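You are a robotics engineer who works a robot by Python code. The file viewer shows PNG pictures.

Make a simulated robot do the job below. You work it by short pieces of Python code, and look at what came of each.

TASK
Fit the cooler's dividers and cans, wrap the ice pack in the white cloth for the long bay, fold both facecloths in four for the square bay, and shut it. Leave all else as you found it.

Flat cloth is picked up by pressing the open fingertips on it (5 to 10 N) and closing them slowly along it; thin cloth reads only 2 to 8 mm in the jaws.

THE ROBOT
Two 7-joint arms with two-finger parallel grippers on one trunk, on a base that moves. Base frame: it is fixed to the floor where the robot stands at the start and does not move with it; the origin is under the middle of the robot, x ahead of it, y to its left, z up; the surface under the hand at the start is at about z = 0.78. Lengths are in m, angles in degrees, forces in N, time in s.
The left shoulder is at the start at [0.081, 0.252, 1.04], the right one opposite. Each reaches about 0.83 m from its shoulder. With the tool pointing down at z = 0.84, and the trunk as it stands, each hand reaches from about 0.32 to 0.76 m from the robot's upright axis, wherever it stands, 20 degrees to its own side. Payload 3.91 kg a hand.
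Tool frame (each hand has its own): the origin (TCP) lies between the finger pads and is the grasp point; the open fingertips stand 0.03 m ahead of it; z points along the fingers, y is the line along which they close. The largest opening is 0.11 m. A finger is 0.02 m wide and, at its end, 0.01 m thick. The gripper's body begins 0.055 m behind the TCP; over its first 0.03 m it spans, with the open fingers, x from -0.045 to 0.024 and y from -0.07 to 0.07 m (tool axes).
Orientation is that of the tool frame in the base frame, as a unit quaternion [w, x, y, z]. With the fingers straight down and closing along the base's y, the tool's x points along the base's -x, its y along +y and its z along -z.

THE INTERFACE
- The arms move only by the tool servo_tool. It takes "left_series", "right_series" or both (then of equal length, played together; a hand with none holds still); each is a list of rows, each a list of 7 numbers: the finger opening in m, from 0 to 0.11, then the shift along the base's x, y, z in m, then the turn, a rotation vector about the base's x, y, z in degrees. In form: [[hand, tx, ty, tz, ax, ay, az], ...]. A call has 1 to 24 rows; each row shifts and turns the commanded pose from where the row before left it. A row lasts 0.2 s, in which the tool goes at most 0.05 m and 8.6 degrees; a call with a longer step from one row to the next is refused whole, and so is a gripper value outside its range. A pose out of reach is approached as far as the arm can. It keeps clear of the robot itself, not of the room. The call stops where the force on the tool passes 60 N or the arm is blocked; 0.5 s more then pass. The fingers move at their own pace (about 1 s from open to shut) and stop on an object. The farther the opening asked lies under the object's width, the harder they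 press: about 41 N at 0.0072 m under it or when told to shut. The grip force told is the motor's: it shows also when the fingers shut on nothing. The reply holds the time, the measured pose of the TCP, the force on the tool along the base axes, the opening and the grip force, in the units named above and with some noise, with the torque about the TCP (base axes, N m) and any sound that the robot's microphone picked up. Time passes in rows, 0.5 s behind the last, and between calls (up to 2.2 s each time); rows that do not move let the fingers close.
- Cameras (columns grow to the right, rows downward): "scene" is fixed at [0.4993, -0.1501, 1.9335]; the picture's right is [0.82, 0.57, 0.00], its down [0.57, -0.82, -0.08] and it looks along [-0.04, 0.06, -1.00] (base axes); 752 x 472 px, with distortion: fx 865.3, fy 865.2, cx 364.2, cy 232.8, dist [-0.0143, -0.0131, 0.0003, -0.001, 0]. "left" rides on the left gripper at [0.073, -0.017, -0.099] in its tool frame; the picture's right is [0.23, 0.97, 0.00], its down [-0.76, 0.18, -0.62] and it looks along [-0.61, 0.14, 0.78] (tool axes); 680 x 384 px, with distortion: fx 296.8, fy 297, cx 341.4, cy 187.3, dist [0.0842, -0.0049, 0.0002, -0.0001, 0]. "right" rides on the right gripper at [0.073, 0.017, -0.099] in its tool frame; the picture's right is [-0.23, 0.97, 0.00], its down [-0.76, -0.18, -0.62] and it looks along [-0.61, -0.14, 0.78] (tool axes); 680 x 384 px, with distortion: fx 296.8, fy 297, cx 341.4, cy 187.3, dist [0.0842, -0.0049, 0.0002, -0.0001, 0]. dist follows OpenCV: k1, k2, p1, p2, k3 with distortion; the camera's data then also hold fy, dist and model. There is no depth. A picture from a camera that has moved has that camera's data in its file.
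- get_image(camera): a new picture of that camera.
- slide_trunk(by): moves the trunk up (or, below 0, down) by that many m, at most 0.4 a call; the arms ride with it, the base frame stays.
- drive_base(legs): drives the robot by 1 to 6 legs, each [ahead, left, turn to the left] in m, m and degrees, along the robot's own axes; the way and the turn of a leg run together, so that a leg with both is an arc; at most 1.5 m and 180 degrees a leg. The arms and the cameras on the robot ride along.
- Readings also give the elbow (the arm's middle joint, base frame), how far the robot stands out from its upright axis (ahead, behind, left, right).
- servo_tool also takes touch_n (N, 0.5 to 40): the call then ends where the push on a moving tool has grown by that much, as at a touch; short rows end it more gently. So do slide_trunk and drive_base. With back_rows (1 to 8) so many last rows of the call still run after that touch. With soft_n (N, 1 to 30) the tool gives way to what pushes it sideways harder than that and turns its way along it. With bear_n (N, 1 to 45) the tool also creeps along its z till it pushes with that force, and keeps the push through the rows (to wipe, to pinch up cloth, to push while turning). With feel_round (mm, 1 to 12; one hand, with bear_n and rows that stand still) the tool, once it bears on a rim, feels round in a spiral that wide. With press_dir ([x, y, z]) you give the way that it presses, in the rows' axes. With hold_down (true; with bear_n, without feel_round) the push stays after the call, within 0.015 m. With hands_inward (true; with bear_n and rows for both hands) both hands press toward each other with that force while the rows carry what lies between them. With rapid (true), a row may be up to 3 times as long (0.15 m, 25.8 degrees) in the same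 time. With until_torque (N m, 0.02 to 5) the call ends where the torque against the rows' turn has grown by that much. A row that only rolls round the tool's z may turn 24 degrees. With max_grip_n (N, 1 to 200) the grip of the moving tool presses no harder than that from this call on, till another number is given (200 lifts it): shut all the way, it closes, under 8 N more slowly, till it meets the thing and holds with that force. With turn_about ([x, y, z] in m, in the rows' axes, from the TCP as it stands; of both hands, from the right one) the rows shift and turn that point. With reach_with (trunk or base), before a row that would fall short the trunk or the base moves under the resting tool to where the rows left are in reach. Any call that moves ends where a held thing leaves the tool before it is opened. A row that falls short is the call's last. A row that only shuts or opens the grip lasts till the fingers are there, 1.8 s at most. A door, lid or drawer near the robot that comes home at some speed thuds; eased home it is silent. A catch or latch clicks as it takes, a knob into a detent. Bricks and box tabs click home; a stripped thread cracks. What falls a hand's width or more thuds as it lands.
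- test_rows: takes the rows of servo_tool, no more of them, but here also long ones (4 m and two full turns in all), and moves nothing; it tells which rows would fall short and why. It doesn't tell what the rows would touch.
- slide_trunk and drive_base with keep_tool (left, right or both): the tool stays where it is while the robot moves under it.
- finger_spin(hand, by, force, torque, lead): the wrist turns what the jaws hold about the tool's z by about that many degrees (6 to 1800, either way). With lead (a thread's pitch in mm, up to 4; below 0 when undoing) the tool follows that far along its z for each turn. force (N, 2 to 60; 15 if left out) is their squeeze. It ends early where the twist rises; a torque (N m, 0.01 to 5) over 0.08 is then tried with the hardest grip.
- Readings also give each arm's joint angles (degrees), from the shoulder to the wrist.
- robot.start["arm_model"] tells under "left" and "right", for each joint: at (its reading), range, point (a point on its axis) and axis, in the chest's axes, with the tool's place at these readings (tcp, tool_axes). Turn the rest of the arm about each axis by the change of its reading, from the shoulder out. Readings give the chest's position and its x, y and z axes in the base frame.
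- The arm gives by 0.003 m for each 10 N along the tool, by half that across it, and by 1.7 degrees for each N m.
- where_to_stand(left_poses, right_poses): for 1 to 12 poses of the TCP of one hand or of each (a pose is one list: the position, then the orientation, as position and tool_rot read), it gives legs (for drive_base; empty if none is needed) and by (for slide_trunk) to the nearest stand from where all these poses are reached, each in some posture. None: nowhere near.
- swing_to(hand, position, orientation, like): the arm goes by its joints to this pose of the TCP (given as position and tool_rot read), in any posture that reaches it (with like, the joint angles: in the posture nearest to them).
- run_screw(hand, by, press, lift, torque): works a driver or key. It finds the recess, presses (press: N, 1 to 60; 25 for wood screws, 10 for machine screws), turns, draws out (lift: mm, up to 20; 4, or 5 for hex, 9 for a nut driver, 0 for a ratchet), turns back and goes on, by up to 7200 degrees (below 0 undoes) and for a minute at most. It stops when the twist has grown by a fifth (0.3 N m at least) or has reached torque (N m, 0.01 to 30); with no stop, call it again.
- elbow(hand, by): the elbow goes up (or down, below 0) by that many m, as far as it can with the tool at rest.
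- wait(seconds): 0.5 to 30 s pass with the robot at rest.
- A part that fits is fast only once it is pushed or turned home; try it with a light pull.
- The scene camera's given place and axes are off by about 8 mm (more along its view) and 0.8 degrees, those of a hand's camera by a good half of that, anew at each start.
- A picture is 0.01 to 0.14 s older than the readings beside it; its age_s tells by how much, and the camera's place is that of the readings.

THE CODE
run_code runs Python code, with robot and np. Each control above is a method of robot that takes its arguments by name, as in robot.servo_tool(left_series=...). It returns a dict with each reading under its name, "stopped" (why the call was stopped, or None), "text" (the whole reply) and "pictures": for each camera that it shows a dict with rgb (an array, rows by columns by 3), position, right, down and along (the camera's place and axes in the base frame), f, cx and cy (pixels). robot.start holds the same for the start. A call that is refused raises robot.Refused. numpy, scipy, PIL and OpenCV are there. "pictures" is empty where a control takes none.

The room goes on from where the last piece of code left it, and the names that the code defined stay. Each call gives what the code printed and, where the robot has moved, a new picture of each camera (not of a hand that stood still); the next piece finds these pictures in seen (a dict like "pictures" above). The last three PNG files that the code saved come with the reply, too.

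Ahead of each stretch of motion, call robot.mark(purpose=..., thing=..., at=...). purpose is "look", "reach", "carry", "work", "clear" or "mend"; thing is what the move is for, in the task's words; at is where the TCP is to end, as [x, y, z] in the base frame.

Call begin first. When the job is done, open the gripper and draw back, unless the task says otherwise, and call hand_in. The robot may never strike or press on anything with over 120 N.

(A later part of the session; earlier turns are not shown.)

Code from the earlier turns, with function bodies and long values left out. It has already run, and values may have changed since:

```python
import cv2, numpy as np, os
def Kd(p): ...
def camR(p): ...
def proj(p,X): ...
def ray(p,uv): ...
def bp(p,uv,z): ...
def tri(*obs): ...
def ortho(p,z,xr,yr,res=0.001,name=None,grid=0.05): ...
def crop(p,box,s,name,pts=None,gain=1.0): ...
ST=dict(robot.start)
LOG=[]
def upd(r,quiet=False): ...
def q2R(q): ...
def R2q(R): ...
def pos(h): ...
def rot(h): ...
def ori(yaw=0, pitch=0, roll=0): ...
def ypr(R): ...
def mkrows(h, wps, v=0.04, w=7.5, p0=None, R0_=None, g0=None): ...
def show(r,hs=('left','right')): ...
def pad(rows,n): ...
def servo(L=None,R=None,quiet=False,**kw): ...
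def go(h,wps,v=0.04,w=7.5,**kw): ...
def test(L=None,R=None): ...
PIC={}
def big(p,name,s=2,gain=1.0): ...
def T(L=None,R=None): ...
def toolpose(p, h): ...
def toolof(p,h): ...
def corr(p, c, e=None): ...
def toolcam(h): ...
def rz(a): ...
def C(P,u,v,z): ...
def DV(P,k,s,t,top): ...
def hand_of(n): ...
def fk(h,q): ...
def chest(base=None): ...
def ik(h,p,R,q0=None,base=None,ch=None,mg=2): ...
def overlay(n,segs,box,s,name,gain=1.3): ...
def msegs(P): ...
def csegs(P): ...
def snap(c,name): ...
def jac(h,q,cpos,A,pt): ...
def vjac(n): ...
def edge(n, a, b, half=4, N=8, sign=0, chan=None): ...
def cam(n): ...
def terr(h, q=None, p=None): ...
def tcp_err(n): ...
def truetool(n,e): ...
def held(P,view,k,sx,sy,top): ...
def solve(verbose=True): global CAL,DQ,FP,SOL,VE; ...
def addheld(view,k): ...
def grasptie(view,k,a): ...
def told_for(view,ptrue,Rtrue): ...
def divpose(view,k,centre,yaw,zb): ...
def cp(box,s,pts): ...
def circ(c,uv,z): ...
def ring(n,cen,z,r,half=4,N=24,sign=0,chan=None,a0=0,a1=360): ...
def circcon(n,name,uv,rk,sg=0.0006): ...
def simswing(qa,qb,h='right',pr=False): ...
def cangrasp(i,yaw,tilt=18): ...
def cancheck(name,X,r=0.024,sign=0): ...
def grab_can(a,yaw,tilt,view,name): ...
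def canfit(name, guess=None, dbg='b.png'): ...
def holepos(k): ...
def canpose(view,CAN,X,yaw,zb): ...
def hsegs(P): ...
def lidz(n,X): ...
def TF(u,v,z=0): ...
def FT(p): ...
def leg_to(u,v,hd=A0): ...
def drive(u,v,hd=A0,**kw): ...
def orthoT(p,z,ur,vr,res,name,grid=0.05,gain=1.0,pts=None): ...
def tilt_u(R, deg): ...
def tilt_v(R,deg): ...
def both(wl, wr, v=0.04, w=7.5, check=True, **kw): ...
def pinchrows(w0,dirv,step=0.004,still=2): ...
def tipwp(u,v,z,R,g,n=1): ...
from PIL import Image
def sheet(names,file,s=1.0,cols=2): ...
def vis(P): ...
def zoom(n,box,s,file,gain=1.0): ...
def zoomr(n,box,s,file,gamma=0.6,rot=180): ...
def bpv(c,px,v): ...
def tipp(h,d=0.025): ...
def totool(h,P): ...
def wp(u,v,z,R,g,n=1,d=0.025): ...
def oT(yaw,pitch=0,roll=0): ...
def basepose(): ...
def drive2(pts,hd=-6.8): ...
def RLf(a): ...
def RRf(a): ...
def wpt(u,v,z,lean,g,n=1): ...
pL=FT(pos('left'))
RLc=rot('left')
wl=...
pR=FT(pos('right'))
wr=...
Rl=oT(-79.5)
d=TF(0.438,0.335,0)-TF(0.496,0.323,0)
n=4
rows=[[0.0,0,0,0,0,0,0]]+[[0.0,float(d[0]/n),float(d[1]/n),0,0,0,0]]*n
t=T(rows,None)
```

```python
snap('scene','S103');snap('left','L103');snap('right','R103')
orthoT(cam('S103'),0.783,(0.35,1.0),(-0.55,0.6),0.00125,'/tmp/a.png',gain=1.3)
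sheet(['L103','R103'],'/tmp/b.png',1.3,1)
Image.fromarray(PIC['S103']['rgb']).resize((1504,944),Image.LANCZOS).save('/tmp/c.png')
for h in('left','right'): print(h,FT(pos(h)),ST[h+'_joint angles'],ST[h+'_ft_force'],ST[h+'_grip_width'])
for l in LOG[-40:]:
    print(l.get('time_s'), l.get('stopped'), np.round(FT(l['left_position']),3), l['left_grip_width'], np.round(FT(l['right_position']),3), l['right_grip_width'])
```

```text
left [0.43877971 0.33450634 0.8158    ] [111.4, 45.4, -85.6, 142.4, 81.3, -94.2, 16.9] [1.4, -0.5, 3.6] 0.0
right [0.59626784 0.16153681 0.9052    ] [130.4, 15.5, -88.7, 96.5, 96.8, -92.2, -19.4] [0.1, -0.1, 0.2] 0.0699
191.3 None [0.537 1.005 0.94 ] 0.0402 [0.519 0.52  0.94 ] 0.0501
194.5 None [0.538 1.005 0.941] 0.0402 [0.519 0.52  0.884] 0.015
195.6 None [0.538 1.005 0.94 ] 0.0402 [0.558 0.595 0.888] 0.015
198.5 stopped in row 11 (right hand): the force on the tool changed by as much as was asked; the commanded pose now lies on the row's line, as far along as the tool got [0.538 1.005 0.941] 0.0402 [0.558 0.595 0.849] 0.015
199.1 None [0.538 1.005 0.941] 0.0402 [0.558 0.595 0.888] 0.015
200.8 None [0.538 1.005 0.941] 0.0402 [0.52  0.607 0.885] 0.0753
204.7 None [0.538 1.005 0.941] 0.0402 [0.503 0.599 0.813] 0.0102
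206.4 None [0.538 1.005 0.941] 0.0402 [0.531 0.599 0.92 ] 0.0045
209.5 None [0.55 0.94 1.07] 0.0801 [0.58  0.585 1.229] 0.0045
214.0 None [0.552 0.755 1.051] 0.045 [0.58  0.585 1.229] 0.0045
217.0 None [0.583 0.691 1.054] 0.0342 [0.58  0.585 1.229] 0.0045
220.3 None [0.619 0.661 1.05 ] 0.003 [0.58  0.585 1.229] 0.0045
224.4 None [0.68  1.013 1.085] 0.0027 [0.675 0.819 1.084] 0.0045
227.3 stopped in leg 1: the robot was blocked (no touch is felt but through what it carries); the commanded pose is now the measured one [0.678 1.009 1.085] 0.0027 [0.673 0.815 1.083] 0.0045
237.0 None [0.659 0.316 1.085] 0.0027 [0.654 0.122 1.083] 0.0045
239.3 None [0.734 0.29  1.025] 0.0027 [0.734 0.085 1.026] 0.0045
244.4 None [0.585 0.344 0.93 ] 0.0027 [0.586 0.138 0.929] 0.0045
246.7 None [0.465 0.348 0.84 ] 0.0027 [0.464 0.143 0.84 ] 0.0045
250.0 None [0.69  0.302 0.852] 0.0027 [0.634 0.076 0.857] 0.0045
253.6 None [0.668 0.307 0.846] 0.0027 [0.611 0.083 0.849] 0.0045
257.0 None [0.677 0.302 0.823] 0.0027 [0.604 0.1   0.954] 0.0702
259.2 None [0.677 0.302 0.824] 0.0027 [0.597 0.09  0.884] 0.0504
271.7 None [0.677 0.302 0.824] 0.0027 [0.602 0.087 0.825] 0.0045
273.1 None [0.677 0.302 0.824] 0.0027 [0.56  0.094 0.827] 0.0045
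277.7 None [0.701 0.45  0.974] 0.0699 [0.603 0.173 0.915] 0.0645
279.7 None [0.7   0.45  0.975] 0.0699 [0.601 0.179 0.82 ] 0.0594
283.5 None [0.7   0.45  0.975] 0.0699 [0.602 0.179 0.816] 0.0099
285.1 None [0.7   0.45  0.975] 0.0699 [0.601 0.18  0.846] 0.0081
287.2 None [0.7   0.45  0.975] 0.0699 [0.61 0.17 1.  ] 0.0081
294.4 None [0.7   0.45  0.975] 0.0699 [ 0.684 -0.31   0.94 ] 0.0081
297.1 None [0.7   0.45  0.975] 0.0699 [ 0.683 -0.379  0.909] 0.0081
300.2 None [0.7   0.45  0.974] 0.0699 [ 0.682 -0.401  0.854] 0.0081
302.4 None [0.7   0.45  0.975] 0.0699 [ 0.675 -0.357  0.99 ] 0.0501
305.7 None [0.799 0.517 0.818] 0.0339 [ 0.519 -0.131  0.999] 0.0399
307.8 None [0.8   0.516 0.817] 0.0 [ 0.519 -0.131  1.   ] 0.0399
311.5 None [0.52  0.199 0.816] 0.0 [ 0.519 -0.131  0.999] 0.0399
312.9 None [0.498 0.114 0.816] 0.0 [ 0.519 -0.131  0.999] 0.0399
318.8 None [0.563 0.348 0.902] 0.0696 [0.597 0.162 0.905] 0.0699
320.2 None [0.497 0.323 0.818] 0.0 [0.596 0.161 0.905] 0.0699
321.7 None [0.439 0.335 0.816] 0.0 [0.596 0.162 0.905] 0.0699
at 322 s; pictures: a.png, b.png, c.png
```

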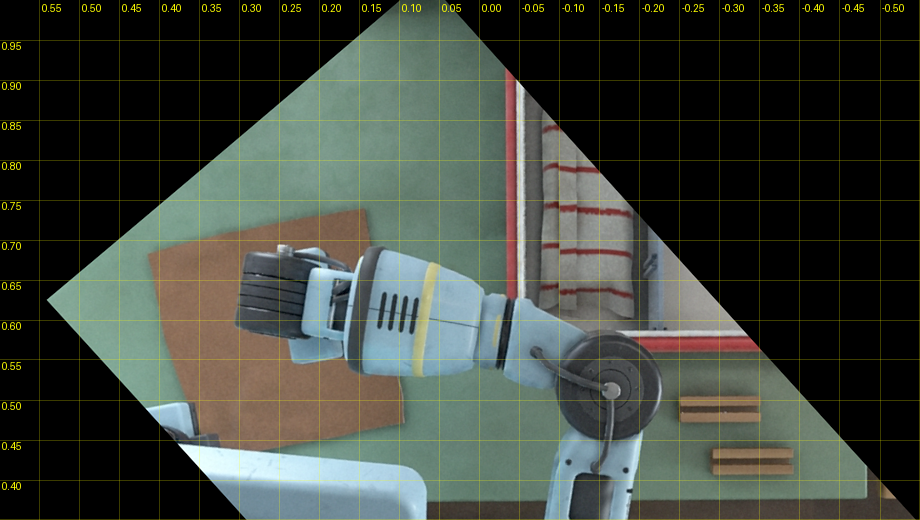

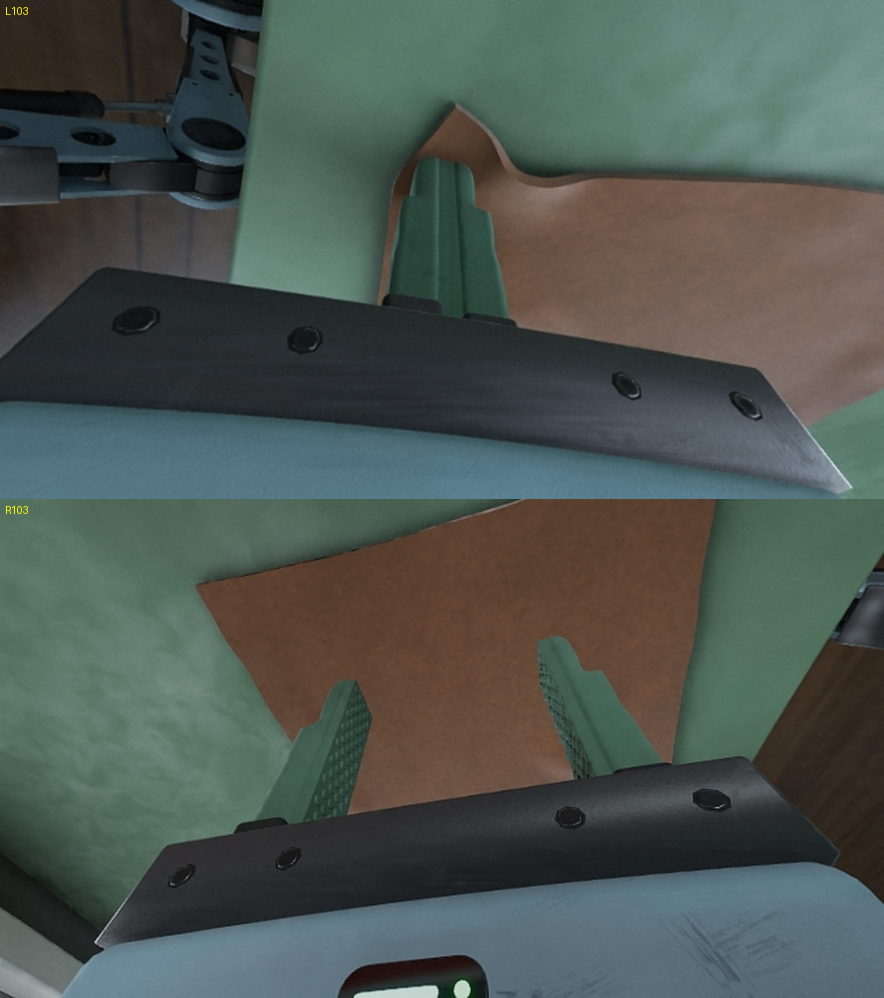

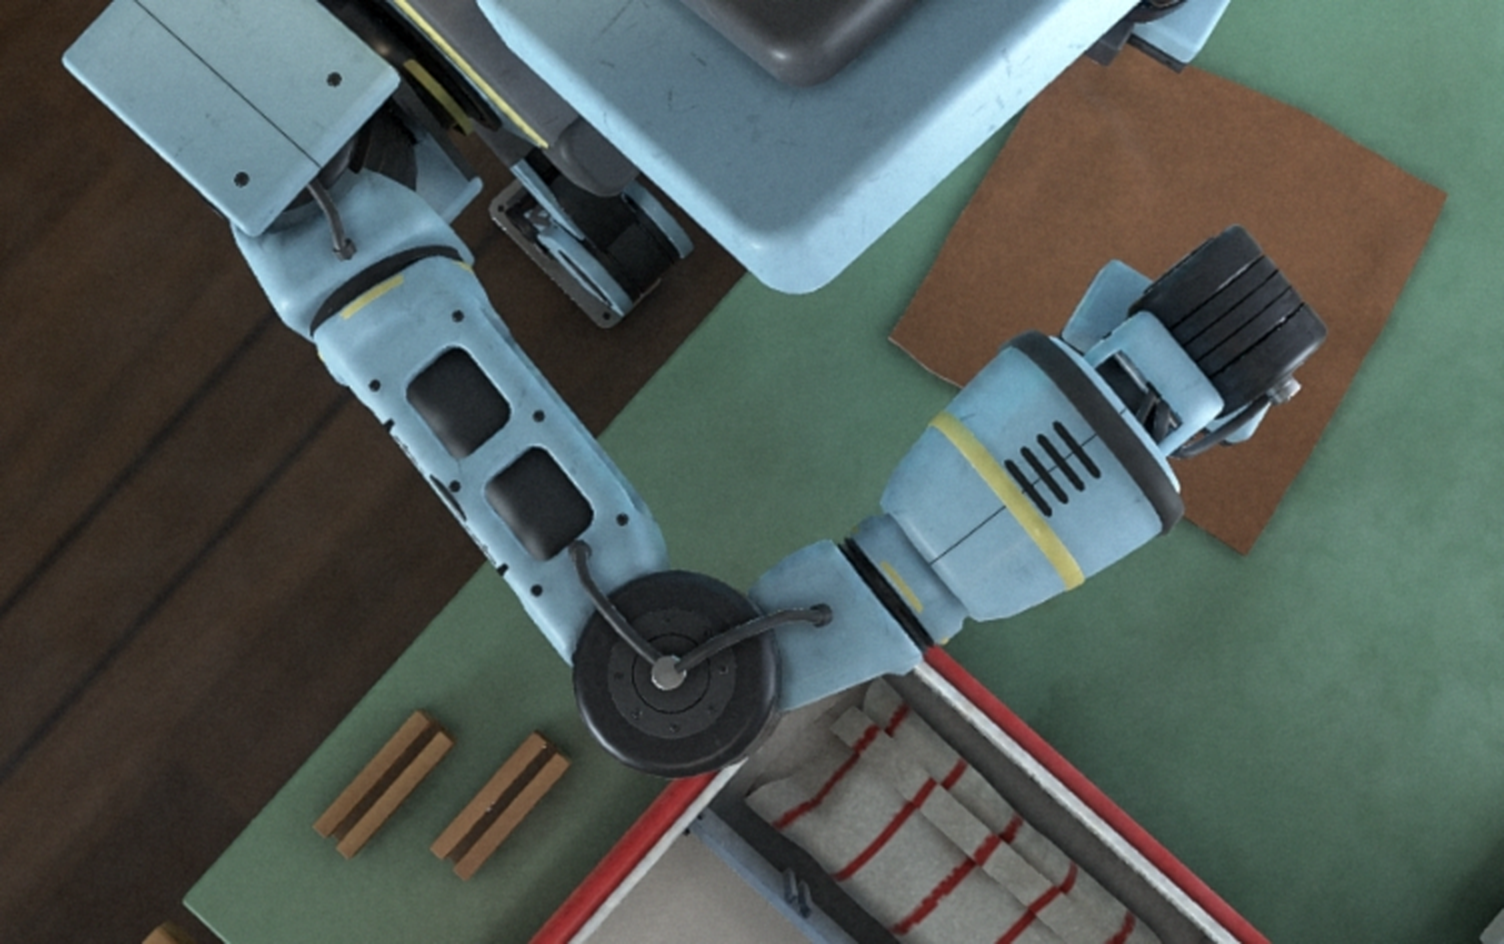

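```python
robot.mark(purpose='reach',thing='brown facecloth',at=[float(a) for a in TF(0.560,0.345,0.88)])
L=mkrows('left',[(TF(0.441,0.335,0.845),None,0.0,1),(TF(0.48,0.338,0.878),None,0.064,1),(TF(0.560,0.345,0.885),oT(-79),0.064,3)],v=0.035)
print(T(L))
r=servo(L)
snap('scene','S104');snap('left','L104');snap('right','R104')
orthoT(cam('S104'),0.783,(0.35,0.85),(0.0,0.55),0.0007,'/tmp/a.png',gain=1.3)
orthoT(cam('L104'),0.783,(0.35,0.85),(0.0,0.55),0.0007,'/tmp/b.png',gain=1.3)
orthoT(cam('R104'),0.783,(0.35,0.85),(0.0,0.55),0.0007,'/tmp/c.png',gain=1.3)
```

```text
every row is in reach
t 323.3 stopped: None
  left [0.597  0.277  0.8837] ypr [-86.   -0.1   0.1] F [0.1, 0.1, 0.0] T [-0.01, 0.0, 0.0] w 0.0645 gf 0.1 
    q [119.3, 43.0, -78.8, 119.0, 91.3, -98.9, -3.3] elb [0.529, 0.5739, 1.0261]
   left joints allow a turn about the tool's z of [160.0, -170.0]
   stops so far 2
at 323 s; pictures: scene, left, a.png, b.png, c.png
```

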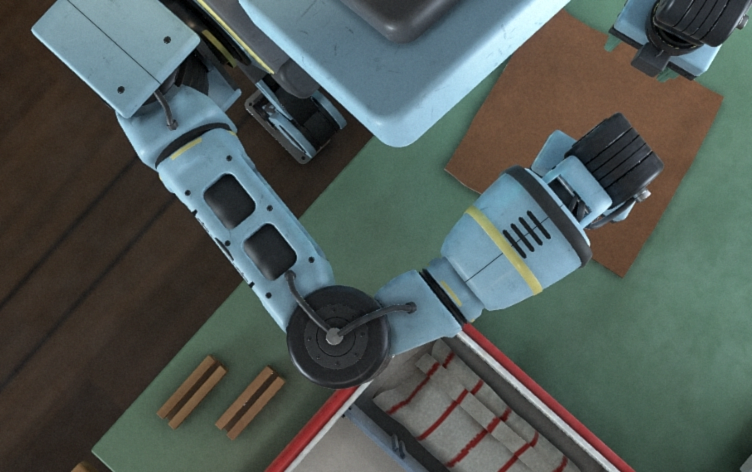

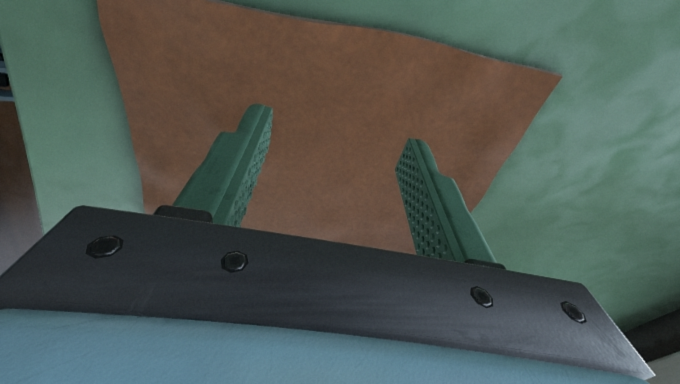

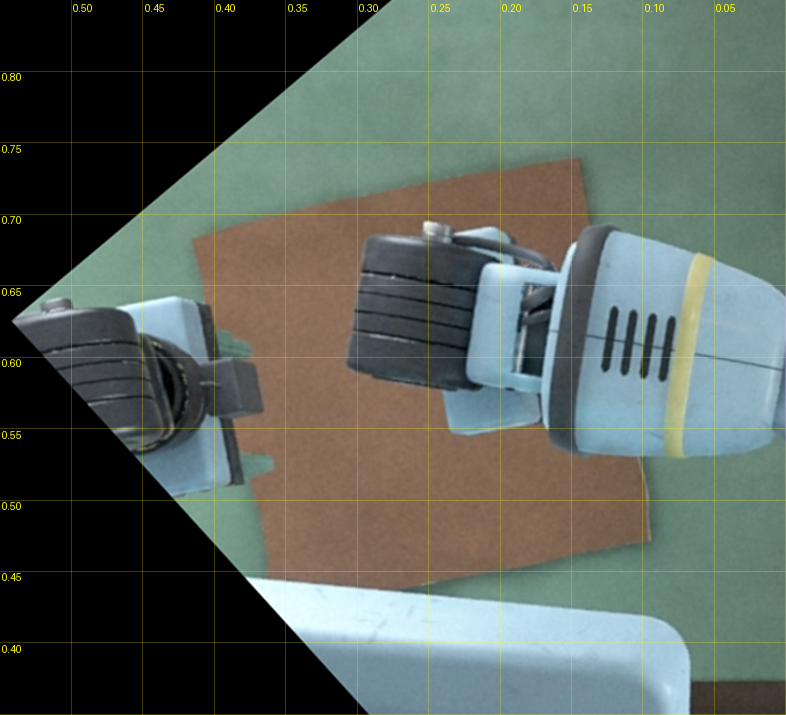

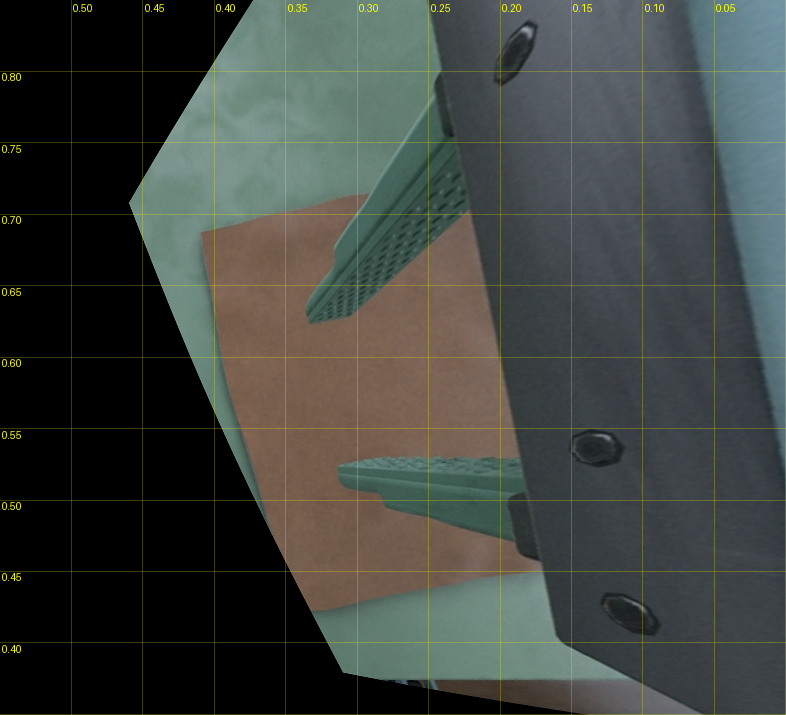

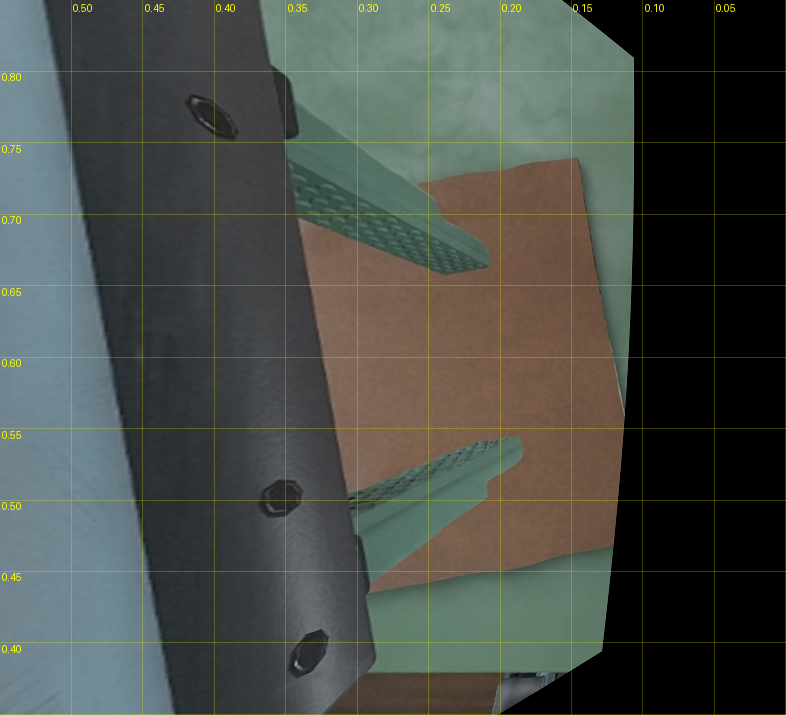

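```python
robot.mark(purpose='reach',thing='brown facecloth',at=[float(a) for a in TF(0.597,0.158,0.816)])
wl=[(TF(0.560,0.346,0.84),oT(-79),0.066,2),(TF(0.560,0.346,0.8195),None,0.066,2)]
wr=[(TF(0.597,0.158,0.845),oT(101),0.066,2),(TF(0.597,0.158,0.8165),None,0.066,2)]
r=both(wl,wr,v=0.035)
if r is not None and not r['stopped']:
    rows=[[w,0,0,0,0,0,0] for w in [0.066,0.066,0.060,0.054,0.048,0.042,0.036,0.030,0.024,0.018,0.012,0.0,0.0]]
    robot.mark(purpose='work',thing='brown facecloth',at=[float(a) for a in TF(0.597,0.158,0.814)])
    r=servo(rows,rows,bear_n=7)
    print(r['text'])
snap('scene','S105');snap('left','L105');snap('right','R105')
```

```text
t 324.6 stopped: None
  left [0.5967 0.277  0.8191] ypr [-85.4  -0.4  -0.1] F [0.4, -0.1, 0.4] T [0.02, 0.05, 0.0] w 0.0645 gf 0.0 
    q [112.4, 43.3, -82.7, 119.0, 82.9, -94.0, -3.6] elb [0.5241, 0.575, 0.9939]
  right [0.6117 0.0858 0.8163] ypr [94.2  0.1 -0.2] F [0.3, 0.0, 0.3] T [-0.03, 0.03, 0.01] w 0.066 gf 0.1 
    q [122.5, 16.1, -94.5, 97.3, 88.2, -85.2, -19.7] elb [0.4999, -0.2011, 1.0319]
   left joints allow a turn about the tool's z of [160.0, -180.0]
   right joints allow a turn about the tool's z of [190.0, -150.0]
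   stops so far 2
t 329.0 stopped: None
  left [0.5963 0.2768 0.8158] ypr [-85.4  -0.2   0. ] F [0.7, -0.1, 7.1] T [-0.01, 0.0, -0.01] w 0.0045 gf 41.0 
    q [111.9, 43.2, -82.6, 118.9, 82.3, -93.7, -3.5] elb [0.5241, 0.575, 0.991]
  right [0.6114 0.0865 0.8125] ypr [94.  -0.  -0.2] F [-0.4, 0.8, 6.8] T [0.01, 0.02, -0.01] w 0.0069 gf 23.6 
    q [122.0, 15.9, -94.6, 97.1, 87.8, -85.1, -19.5] elb [0.5009, -0.2001, 1.0289]
   left_mean force [0.66, -0.05, 6.31]
   right_mean force [0.17, -0.02, 6.28]
   left joints allow a turn about the tool's z of [170.0, -180.0]
   right joints allow a turn about the tool's z of [190.0, -150.0]
   stops so far 2
time_s: 329.0
left_position: [0.5963, 0.2768, 0.8158]
left_tool_rot: [-0.001, 0.678, 0.735, 0.001]
left_ft_force: [0.7, -0.1, 7.1]
left_mean force: [0.66, -0.05, 6.31]
left_wrist_torque: [-0.01, 0.0, -0.01]
left_grip_width: 0.0045
left_finger_force: 41.0
left_joint angles: [111.9, 43.2, -82.6, 118.9, 82.3, -93.7, -3.5]
left_elbow: [0.5241, 0.575, 0.991]
right_position: [0.6114, 0.0865, 0.8125]
right_tool_rot: [-0.001, 0.731, -0.682, 0.001]
right_ft_force: [-0.4, 0.8, 6.8]
right_mean force: [0.17, -0.02, 6.28]
right_wrist_torque: [0.01, 0.02, -0.01]
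right_grip_width: 0.0069
right_finger_force: 23.6
right_joint angles: [122.0, 15.9, -94.6, 97.1, 87.8, -85.1, -19.5]
right_elbow: [0.5009, -0.2001, 1.0289]
left joints allow a turn about the tool's z of: [170.0, -180.0]
right joints allow a turn about the tool's z of: [190.0, -150.0]
trunk travel left (down, up): [-0.301, 0.213]
robot x, y, heading: [0.1331, 0.1595, -6.6]
stands out: [0.55, 0.32, 0.53, 0.37]
chest position: [0.1952, 0.153, 1.0515]
chest axes: [[0.8281, -0.0998, -0.5517], [0.1197, 0.9928, 0.0001], [0.5477, -0.0661, 0.8341]]
stops so far: 2
at 329 s; pictures: scene, right, left
```

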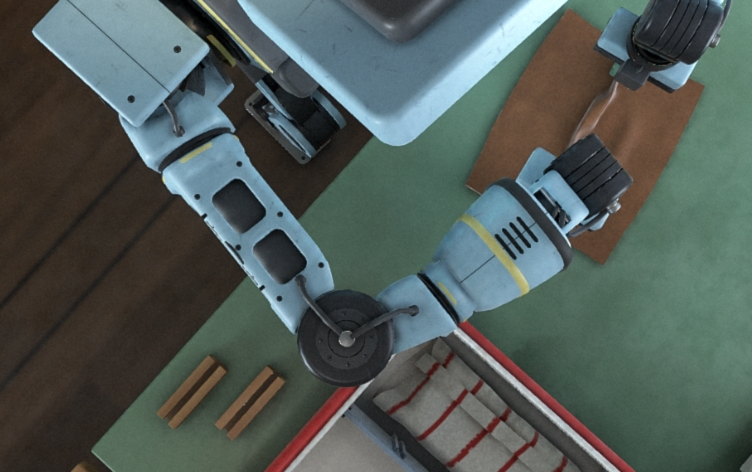

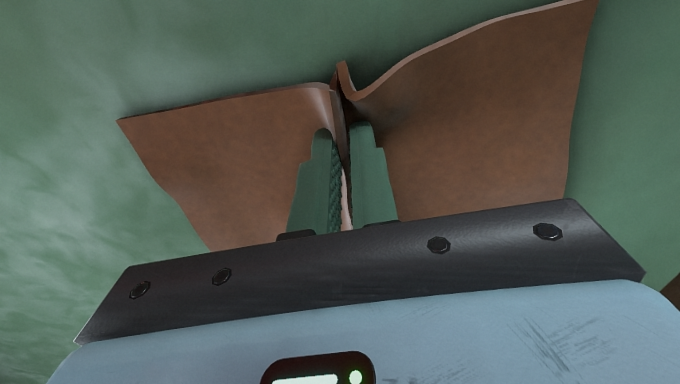

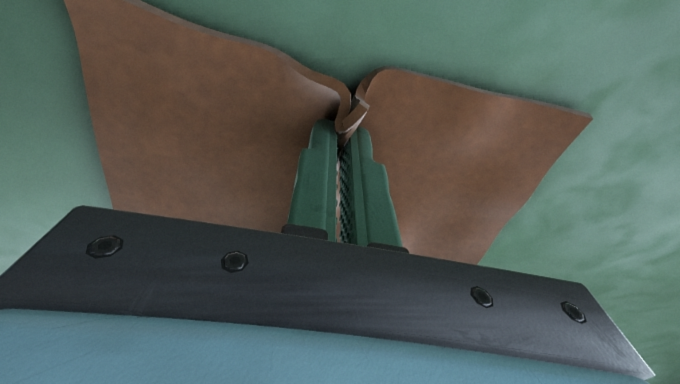

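```python
zoom('R105',(240,20,440,240),4,'/tmp/a.png',1.5)
zoom('L105',(250,20,450,240),4,'/tmp/b.png',1.5)
orthoT(cam('S105'),0.783,(0.35,0.85),(0.0,0.55),0.0007,'/tmp/c.png',gain=1.3,pts=[(0.560,0.346),(0.597,0.158)])
for n,pts in (('R105',[(118,121),(598,-2)]),('L105',[(592,117),(62,-10)])):
    for p in pts: print(n,np.round(FT(bp(cam(n),p,0.784)),3))
```

```text
R105 [0.708 0.141 0.784]
R105 [0.506 0.102 0.784]
L105 [0.66  0.404 0.784]
L105 [0.45  0.357 0.784]
at 329 s; pictures: a.png, b.png, c.png
```

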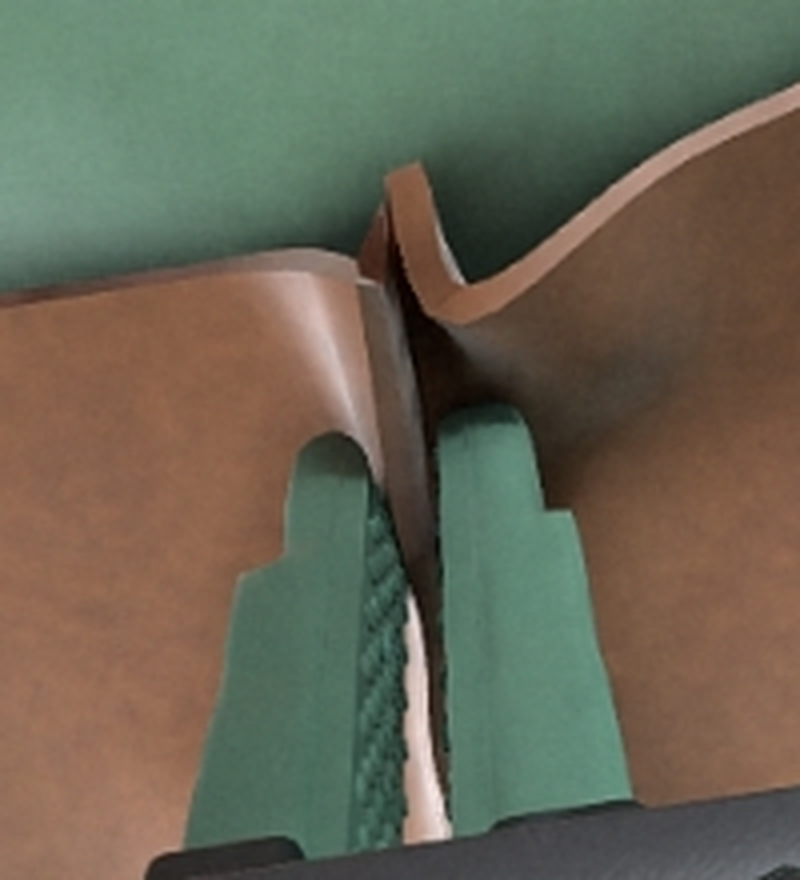

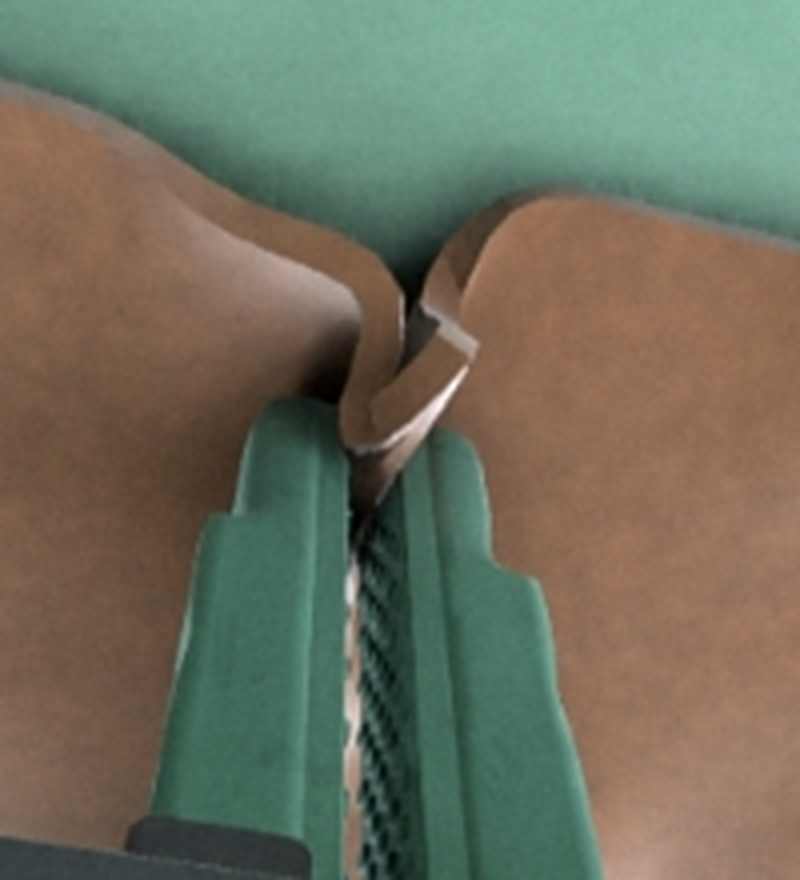

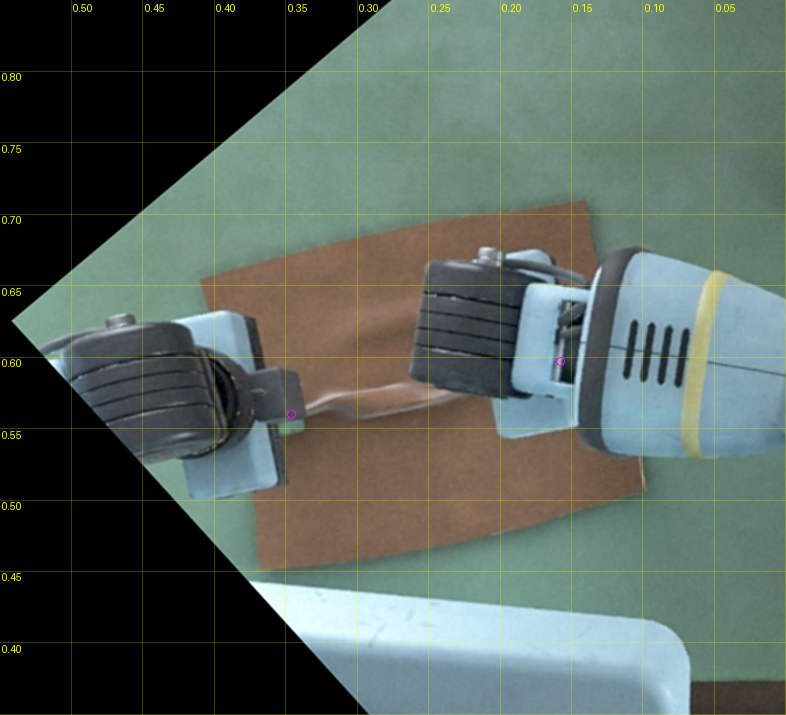

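```python
robot.mark(purpose='work',thing='brown facecloth',at=[float(a) for a in TF(0.66,0.103,0.957)])
wl=[(TF(0.562,0.346,0.85),None,0.0,2),(TF(0.575,0.338,0.905),oT(-81),0.0,2),(TF(0.61,0.318,0.948),oT(-85.5),0.0,2),(TF(0.66,0.295,0.96),oT(-90),0.0,3)]
wr=[(TF(0.598,0.158,0.847),None,0.0,2),(TF(0.605,0.149,0.902),oT(99),0.0,2),(TF(0.625,0.127,0.945),oT(94.5),0.0,2),(TF(0.66,0.103,0.957),oT(90),0.0,3)]
r=both(wl,wr,v=0.03)
snap('scene','S106');snap('left','L106');snap('right','R106')
```

```text
t 331.4 stopped: None
  left [0.6908 0.2151 0.9567] ypr [-96.6   0.2  -0.3] F [0.2, -0.5, 0.0] T [0.01, 0.02, 0.13] w 0.0045 gf 41.2 
    q [128.9, 26.7, -79.1, 89.3, 95.1, -103.3, -26.2] elb [0.5641, 0.487, 1.0738]
  right [0.6676 0.0238 0.9535] ypr [83.7 -0.3 -0. ] F [0.1, 0.4, -0.1] T [-0.01, 0.0, 0.11] w 0.0069 gf 23.2 
    q [133.8, 19.9, -86.6, 85.3, 99.0, -97.9, -24.2] elb [0.4879, -0.2218, 1.0978]
   left joints allow a turn about the tool's z of [140.0, -200.0]
   right joints allow a turn about the tool's z of [200.0, -140.0]
   stops so far 2
at 332 s; pictures: scene, right, left
```

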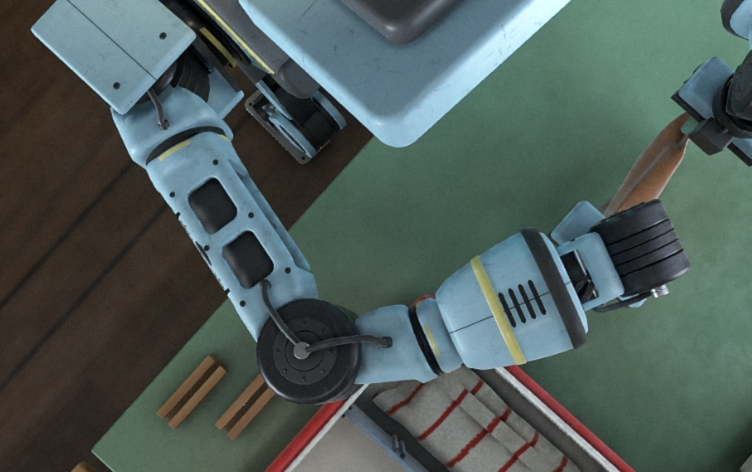

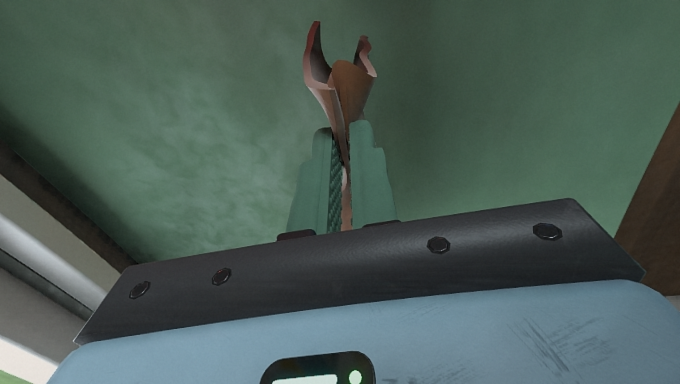

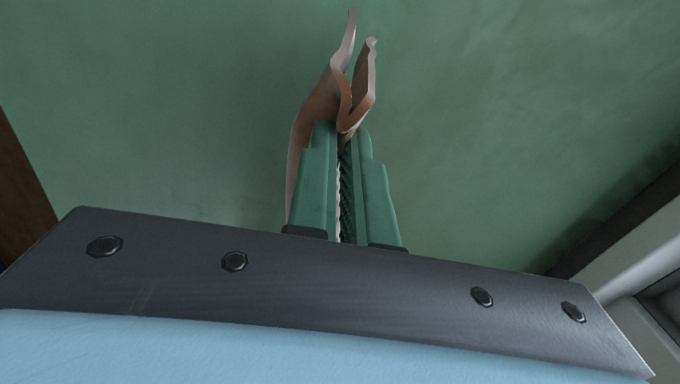

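```python
def lay(v,yaw,pts,dz=0):
    return [wp(u,v,z+dz,tilt_u(oT(yaw),-l),g,n,d=0.03) for u,z,l,g,n in pts]
pts=[(0.648,0.90,8,0.0,2),(0.622,0.872,16,0.0,2),(0.588,0.842,23,0.0,2),(0.555,0.817,28,0.0,2),(0.522,0.80,30,0.0,3)]
L,R=both(lay(0.295,-90,pts,0.003),lay(0.103,90,pts),v=0.03,check='only')
print(len(L),T(L,R))
for h,ws in(('left',lay(0.295,-90,pts,0.003)),('right',lay(0.103,90,pts))):
    q=ST[h+'_joint angles']
    for w in ws:
        q,e1,e2,el=ik(h,w[0],w[1],q,ST['robot x, y, heading']); print(h,q,e1,e2,np.round(FT(el),3))
```

```text
11 every row is in reach
left [126.9  30.7 -80.3 101.6  87.5 -98.  -19.6] 0.0 0.0 [0.494 0.571 1.062]
left [124.2  34.5 -82.2 115.3  78.1 -94.4 -10.5] 0.0 0.0 [0.484 0.592 1.046]
left [120.8  36.7 -85.5 127.9  67.  -93.8  -0.4] 0.0 0.0 [0.478 0.602 1.028]
left [117.5  36.8 -89.5 137.   56.7 -96.    8.3] 0.0 0.0 [0.476 0.603 1.009]
left [  95.2   33.   -74.   142.    44.  -112.9    2.5] 3.6 1.1 [0.457 0.584 0.907]
right [132.5  23.7 -88.1  97.5  91.2 -92.2 -16.3] 0.0 0.0 [ 0.505 -0.183  1.09 ]
right [130.8  26.7 -90.5 111.1  81.1 -88.7  -5.6] 0.0 0.0 [ 0.501 -0.2    1.078]
right [128.4  27.7 -93.9 123.3  69.7 -88.6   6.3] 0.0 0.0 [ 0.5   -0.205  1.063]
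right [125.7  26.6 -97.7 132.   59.9 -91.5  16.5] 0.0 0.0 [ 0.503 -0.2    1.047]
right [ 123.3   24.4 -100.7  137.8   54.5  -95.4   24.3] 0.0 0.0 [ 0.508 -0.187  1.032]
at 333 s; pictures: scene
```

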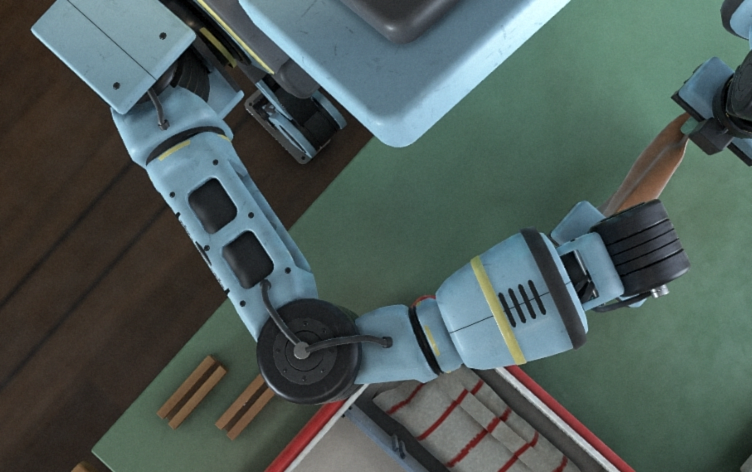

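```python
robot.mark(purpose='work',thing='brown facecloth',at=[float(a) for a in TF(0.52,0.103,0.827)])
pts=[(0.652,0.90,7,0.0,2),(0.628,0.872,14,0.0,2),(0.595,0.842,20,0.0,2),(0.563,0.817,23,0.0,2),(0.530,0.799,24,0.0,3)]
r=both(lay(0.295,-90,pts,0.003),lay(0.103,90,pts),v=0.03)
snap('scene','S107');snap('left','L107');snap('right','R107')
orthoT(cam('S107'),0.786,(0.35,0.85),(-0.05,0.5),0.0007,'/tmp/c.png',gain=1.3)
```

```text
t 335.4 stopped: None
  left [0.5484 0.231  0.8296] ypr [-97.   -0.4  23.9] F [0.4, 0.0, 0.5] T [0.01, 0.2, -0.01] w 0.0045 gf 41.0 
    q [116.8, 36.4, -91.7, 138.8, 58.7, -95.6, 11.1] elb [0.5449, 0.5391, 1.0049]
  right [0.5262 0.0405 0.8265] ypr [ 82.9   0.4 -23.9] F [0.5, -0.3, 0.1] T [0.05, 0.15, 0.05] w 0.0069 gf 23.0 
    q [124.9, 26.2, -99.7, 133.6, 61.8, -90.0, 19.5] elb [0.4779, -0.2559, 1.0429]
   left joints allow a turn about the tool's z of [210.0, -170.0]
   right joints allow a turn about the tool's z of [170.0, -210.0]
   stops so far 2
at 335 s; pictures: scene, right, left, c.png
```

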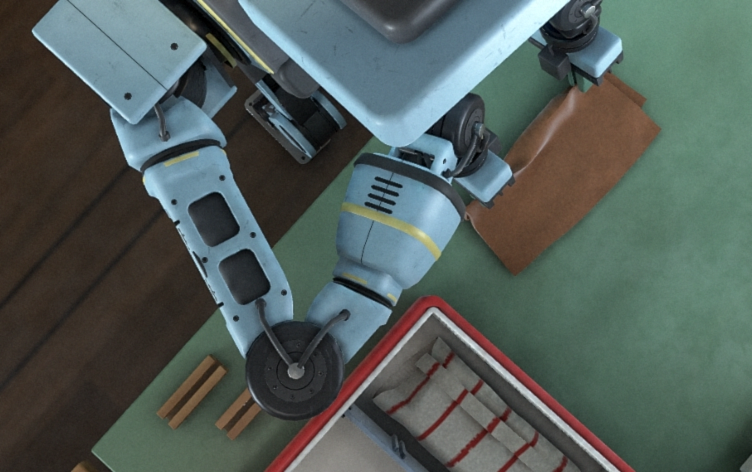

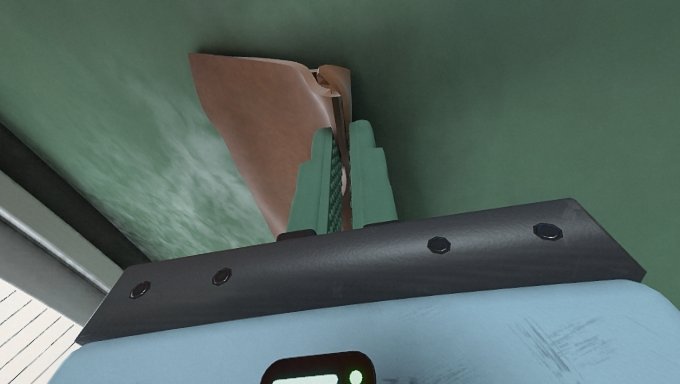

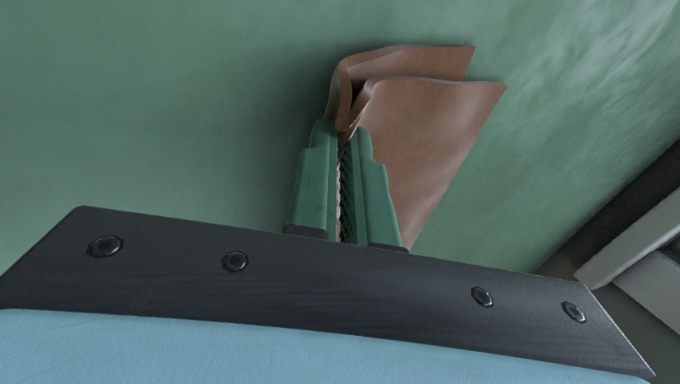

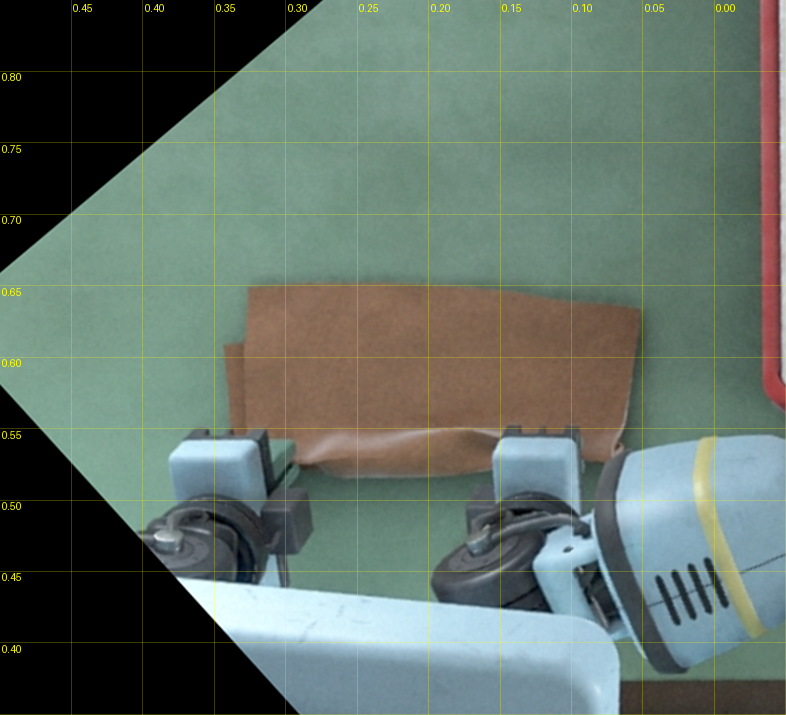

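```python
zoom('L107',(290,20,530,200),4.5,'/tmp/a.png',1.6)
zoom('R107',(170,20,410,200),4.5,'/tmp/b.png',1.6)
zoom('S107',(450,50,690,290),4,'/tmp/c.png',1.5)
print(tri((cam('L107'),(475,46)),(cam('S107'),(646,98))), tri((cam('L107'),(507,85)),(cam('S107'),(661,128))))
print(FT(tri((cam('L107'),(475,46)),(cam('S107'),(646,98)))[0]), FT(tri((cam('L107'),(507,85)),(cam('S107'),(661,128)))[0]))
print(FT(tri((cam('R107'),(190,54)),(cam('S107'),(514,274)))[0]))
```

```text
(array([0.64344331, 0.26843956, 0.78749553]), [0.001, 0.001]) (array([0.68151654, 0.24592326, 0.78880338]), [0.0013, 0.0013])
[0.60713271 0.34273747 0.78749553] [0.64760412 0.32488758 0.78880338]
[0.63225538 0.05390697 0.78262617]
at 335 s; pictures: a.png, b.png, c.png
```

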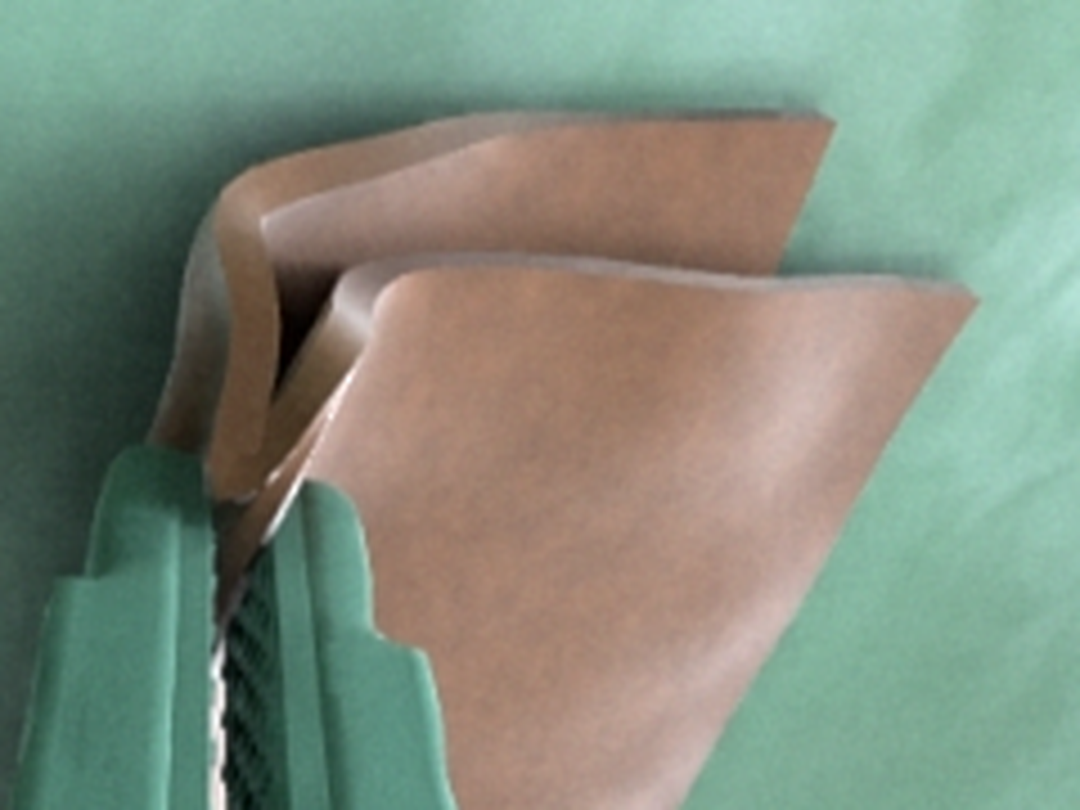

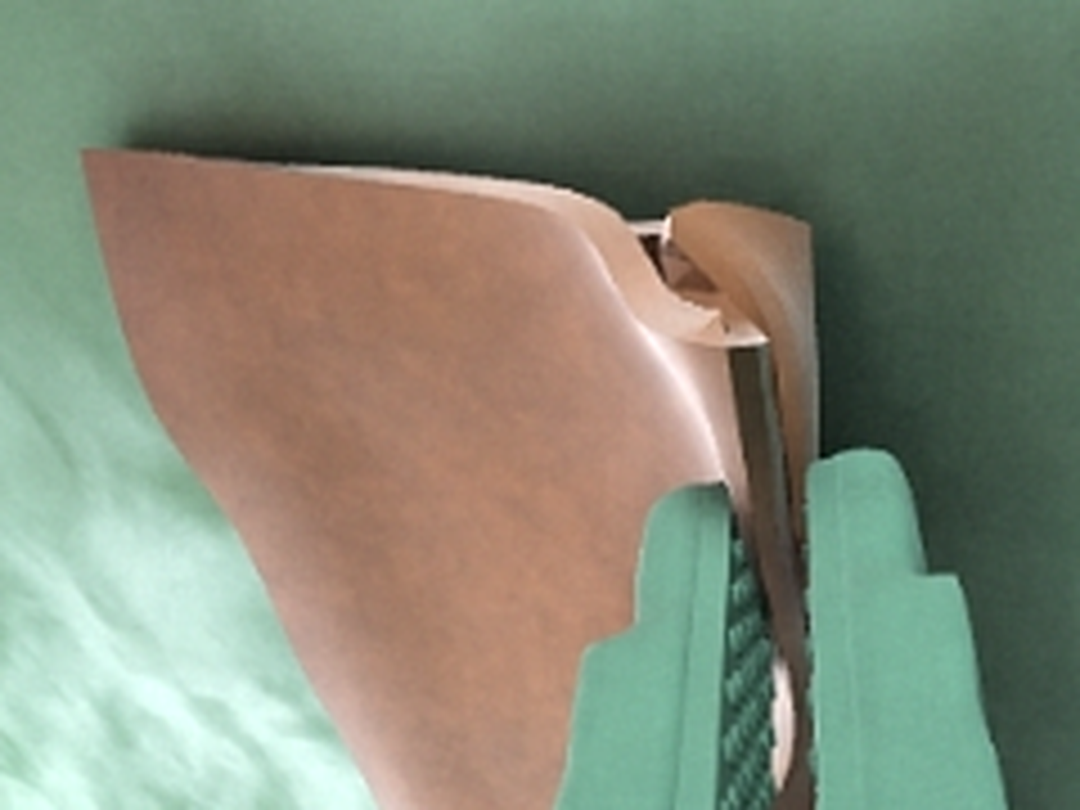

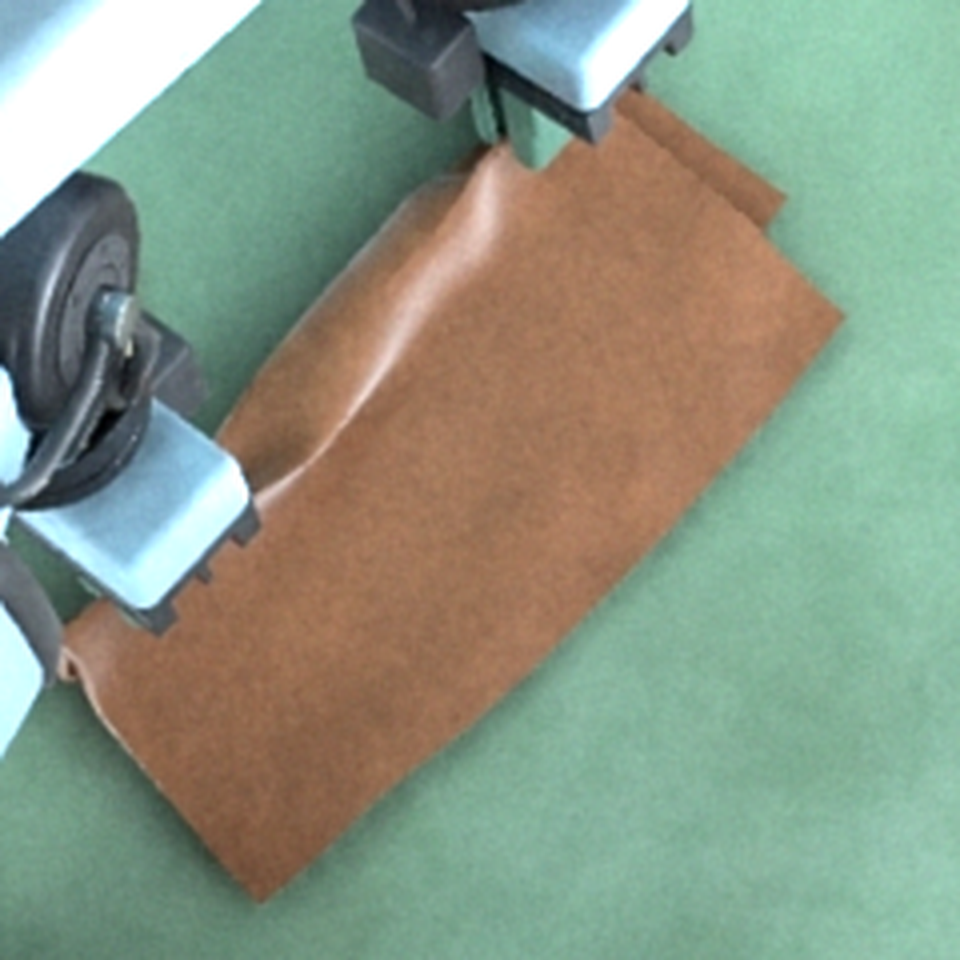

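```python
robot.mark(purpose='work',thing='brown facecloth',at=[float(a) for a in TF(0.48,0.103,0.827)])
pts=[(0.515,0.807,20,0.0,2),(0.498,0.805,16,0.0,2),(0.485,0.797,13.5,0.0,2)]
r=both(lay(0.296,-90,pts,0.003),lay(0.102,90,pts),v=0.03)
snap('scene','S108');snap('left','L108');snap('right','R108')
orthoT(cam('S108'),0.786,(0.35,0.85),(-0.05,0.5),0.0007,'/tmp/c.png',gain=1.3)
zoom('L108',(290,20,530,200),4.5,'/tmp/a.png',1.6)
zoom('R108',(170,20,410,200),4.5,'/tmp/b.png',1.6)
```

```text
t 337.0 stopped: None
  left [0.5099 0.2379 0.8292] ypr [-96.9  -0.   13.8] F [0.5, -0.1, 0.3] T [-0.03, -0.06, 0.0] w 0.0045 gf 41.0 
    q [116.7, 36.8, -89.5, 140.5, 70.2, -95.2, 12.8] elb [0.5441, 0.5422, 1.0062]
  right [0.4869 0.0453 0.8266] ypr [ 83.5  -0.1 -13.8] F [0.5, -0.2, 0.2] T [0.03, -0.06, 0.02] w 0.0069 gf 23.1 
    q [124.5, 26.0, -97.1, 135.0, 73.0, -89.3, 19.5] elb [0.4779, -0.255, 1.0421]
   left joints allow a turn about the tool's z of [190.0, -160.0]
   right joints allow a turn about the tool's z of [160.0, -200.0]
   stops so far 2
at 337 s; pictures: scene, right, left, c.png, a.png, b.png
```

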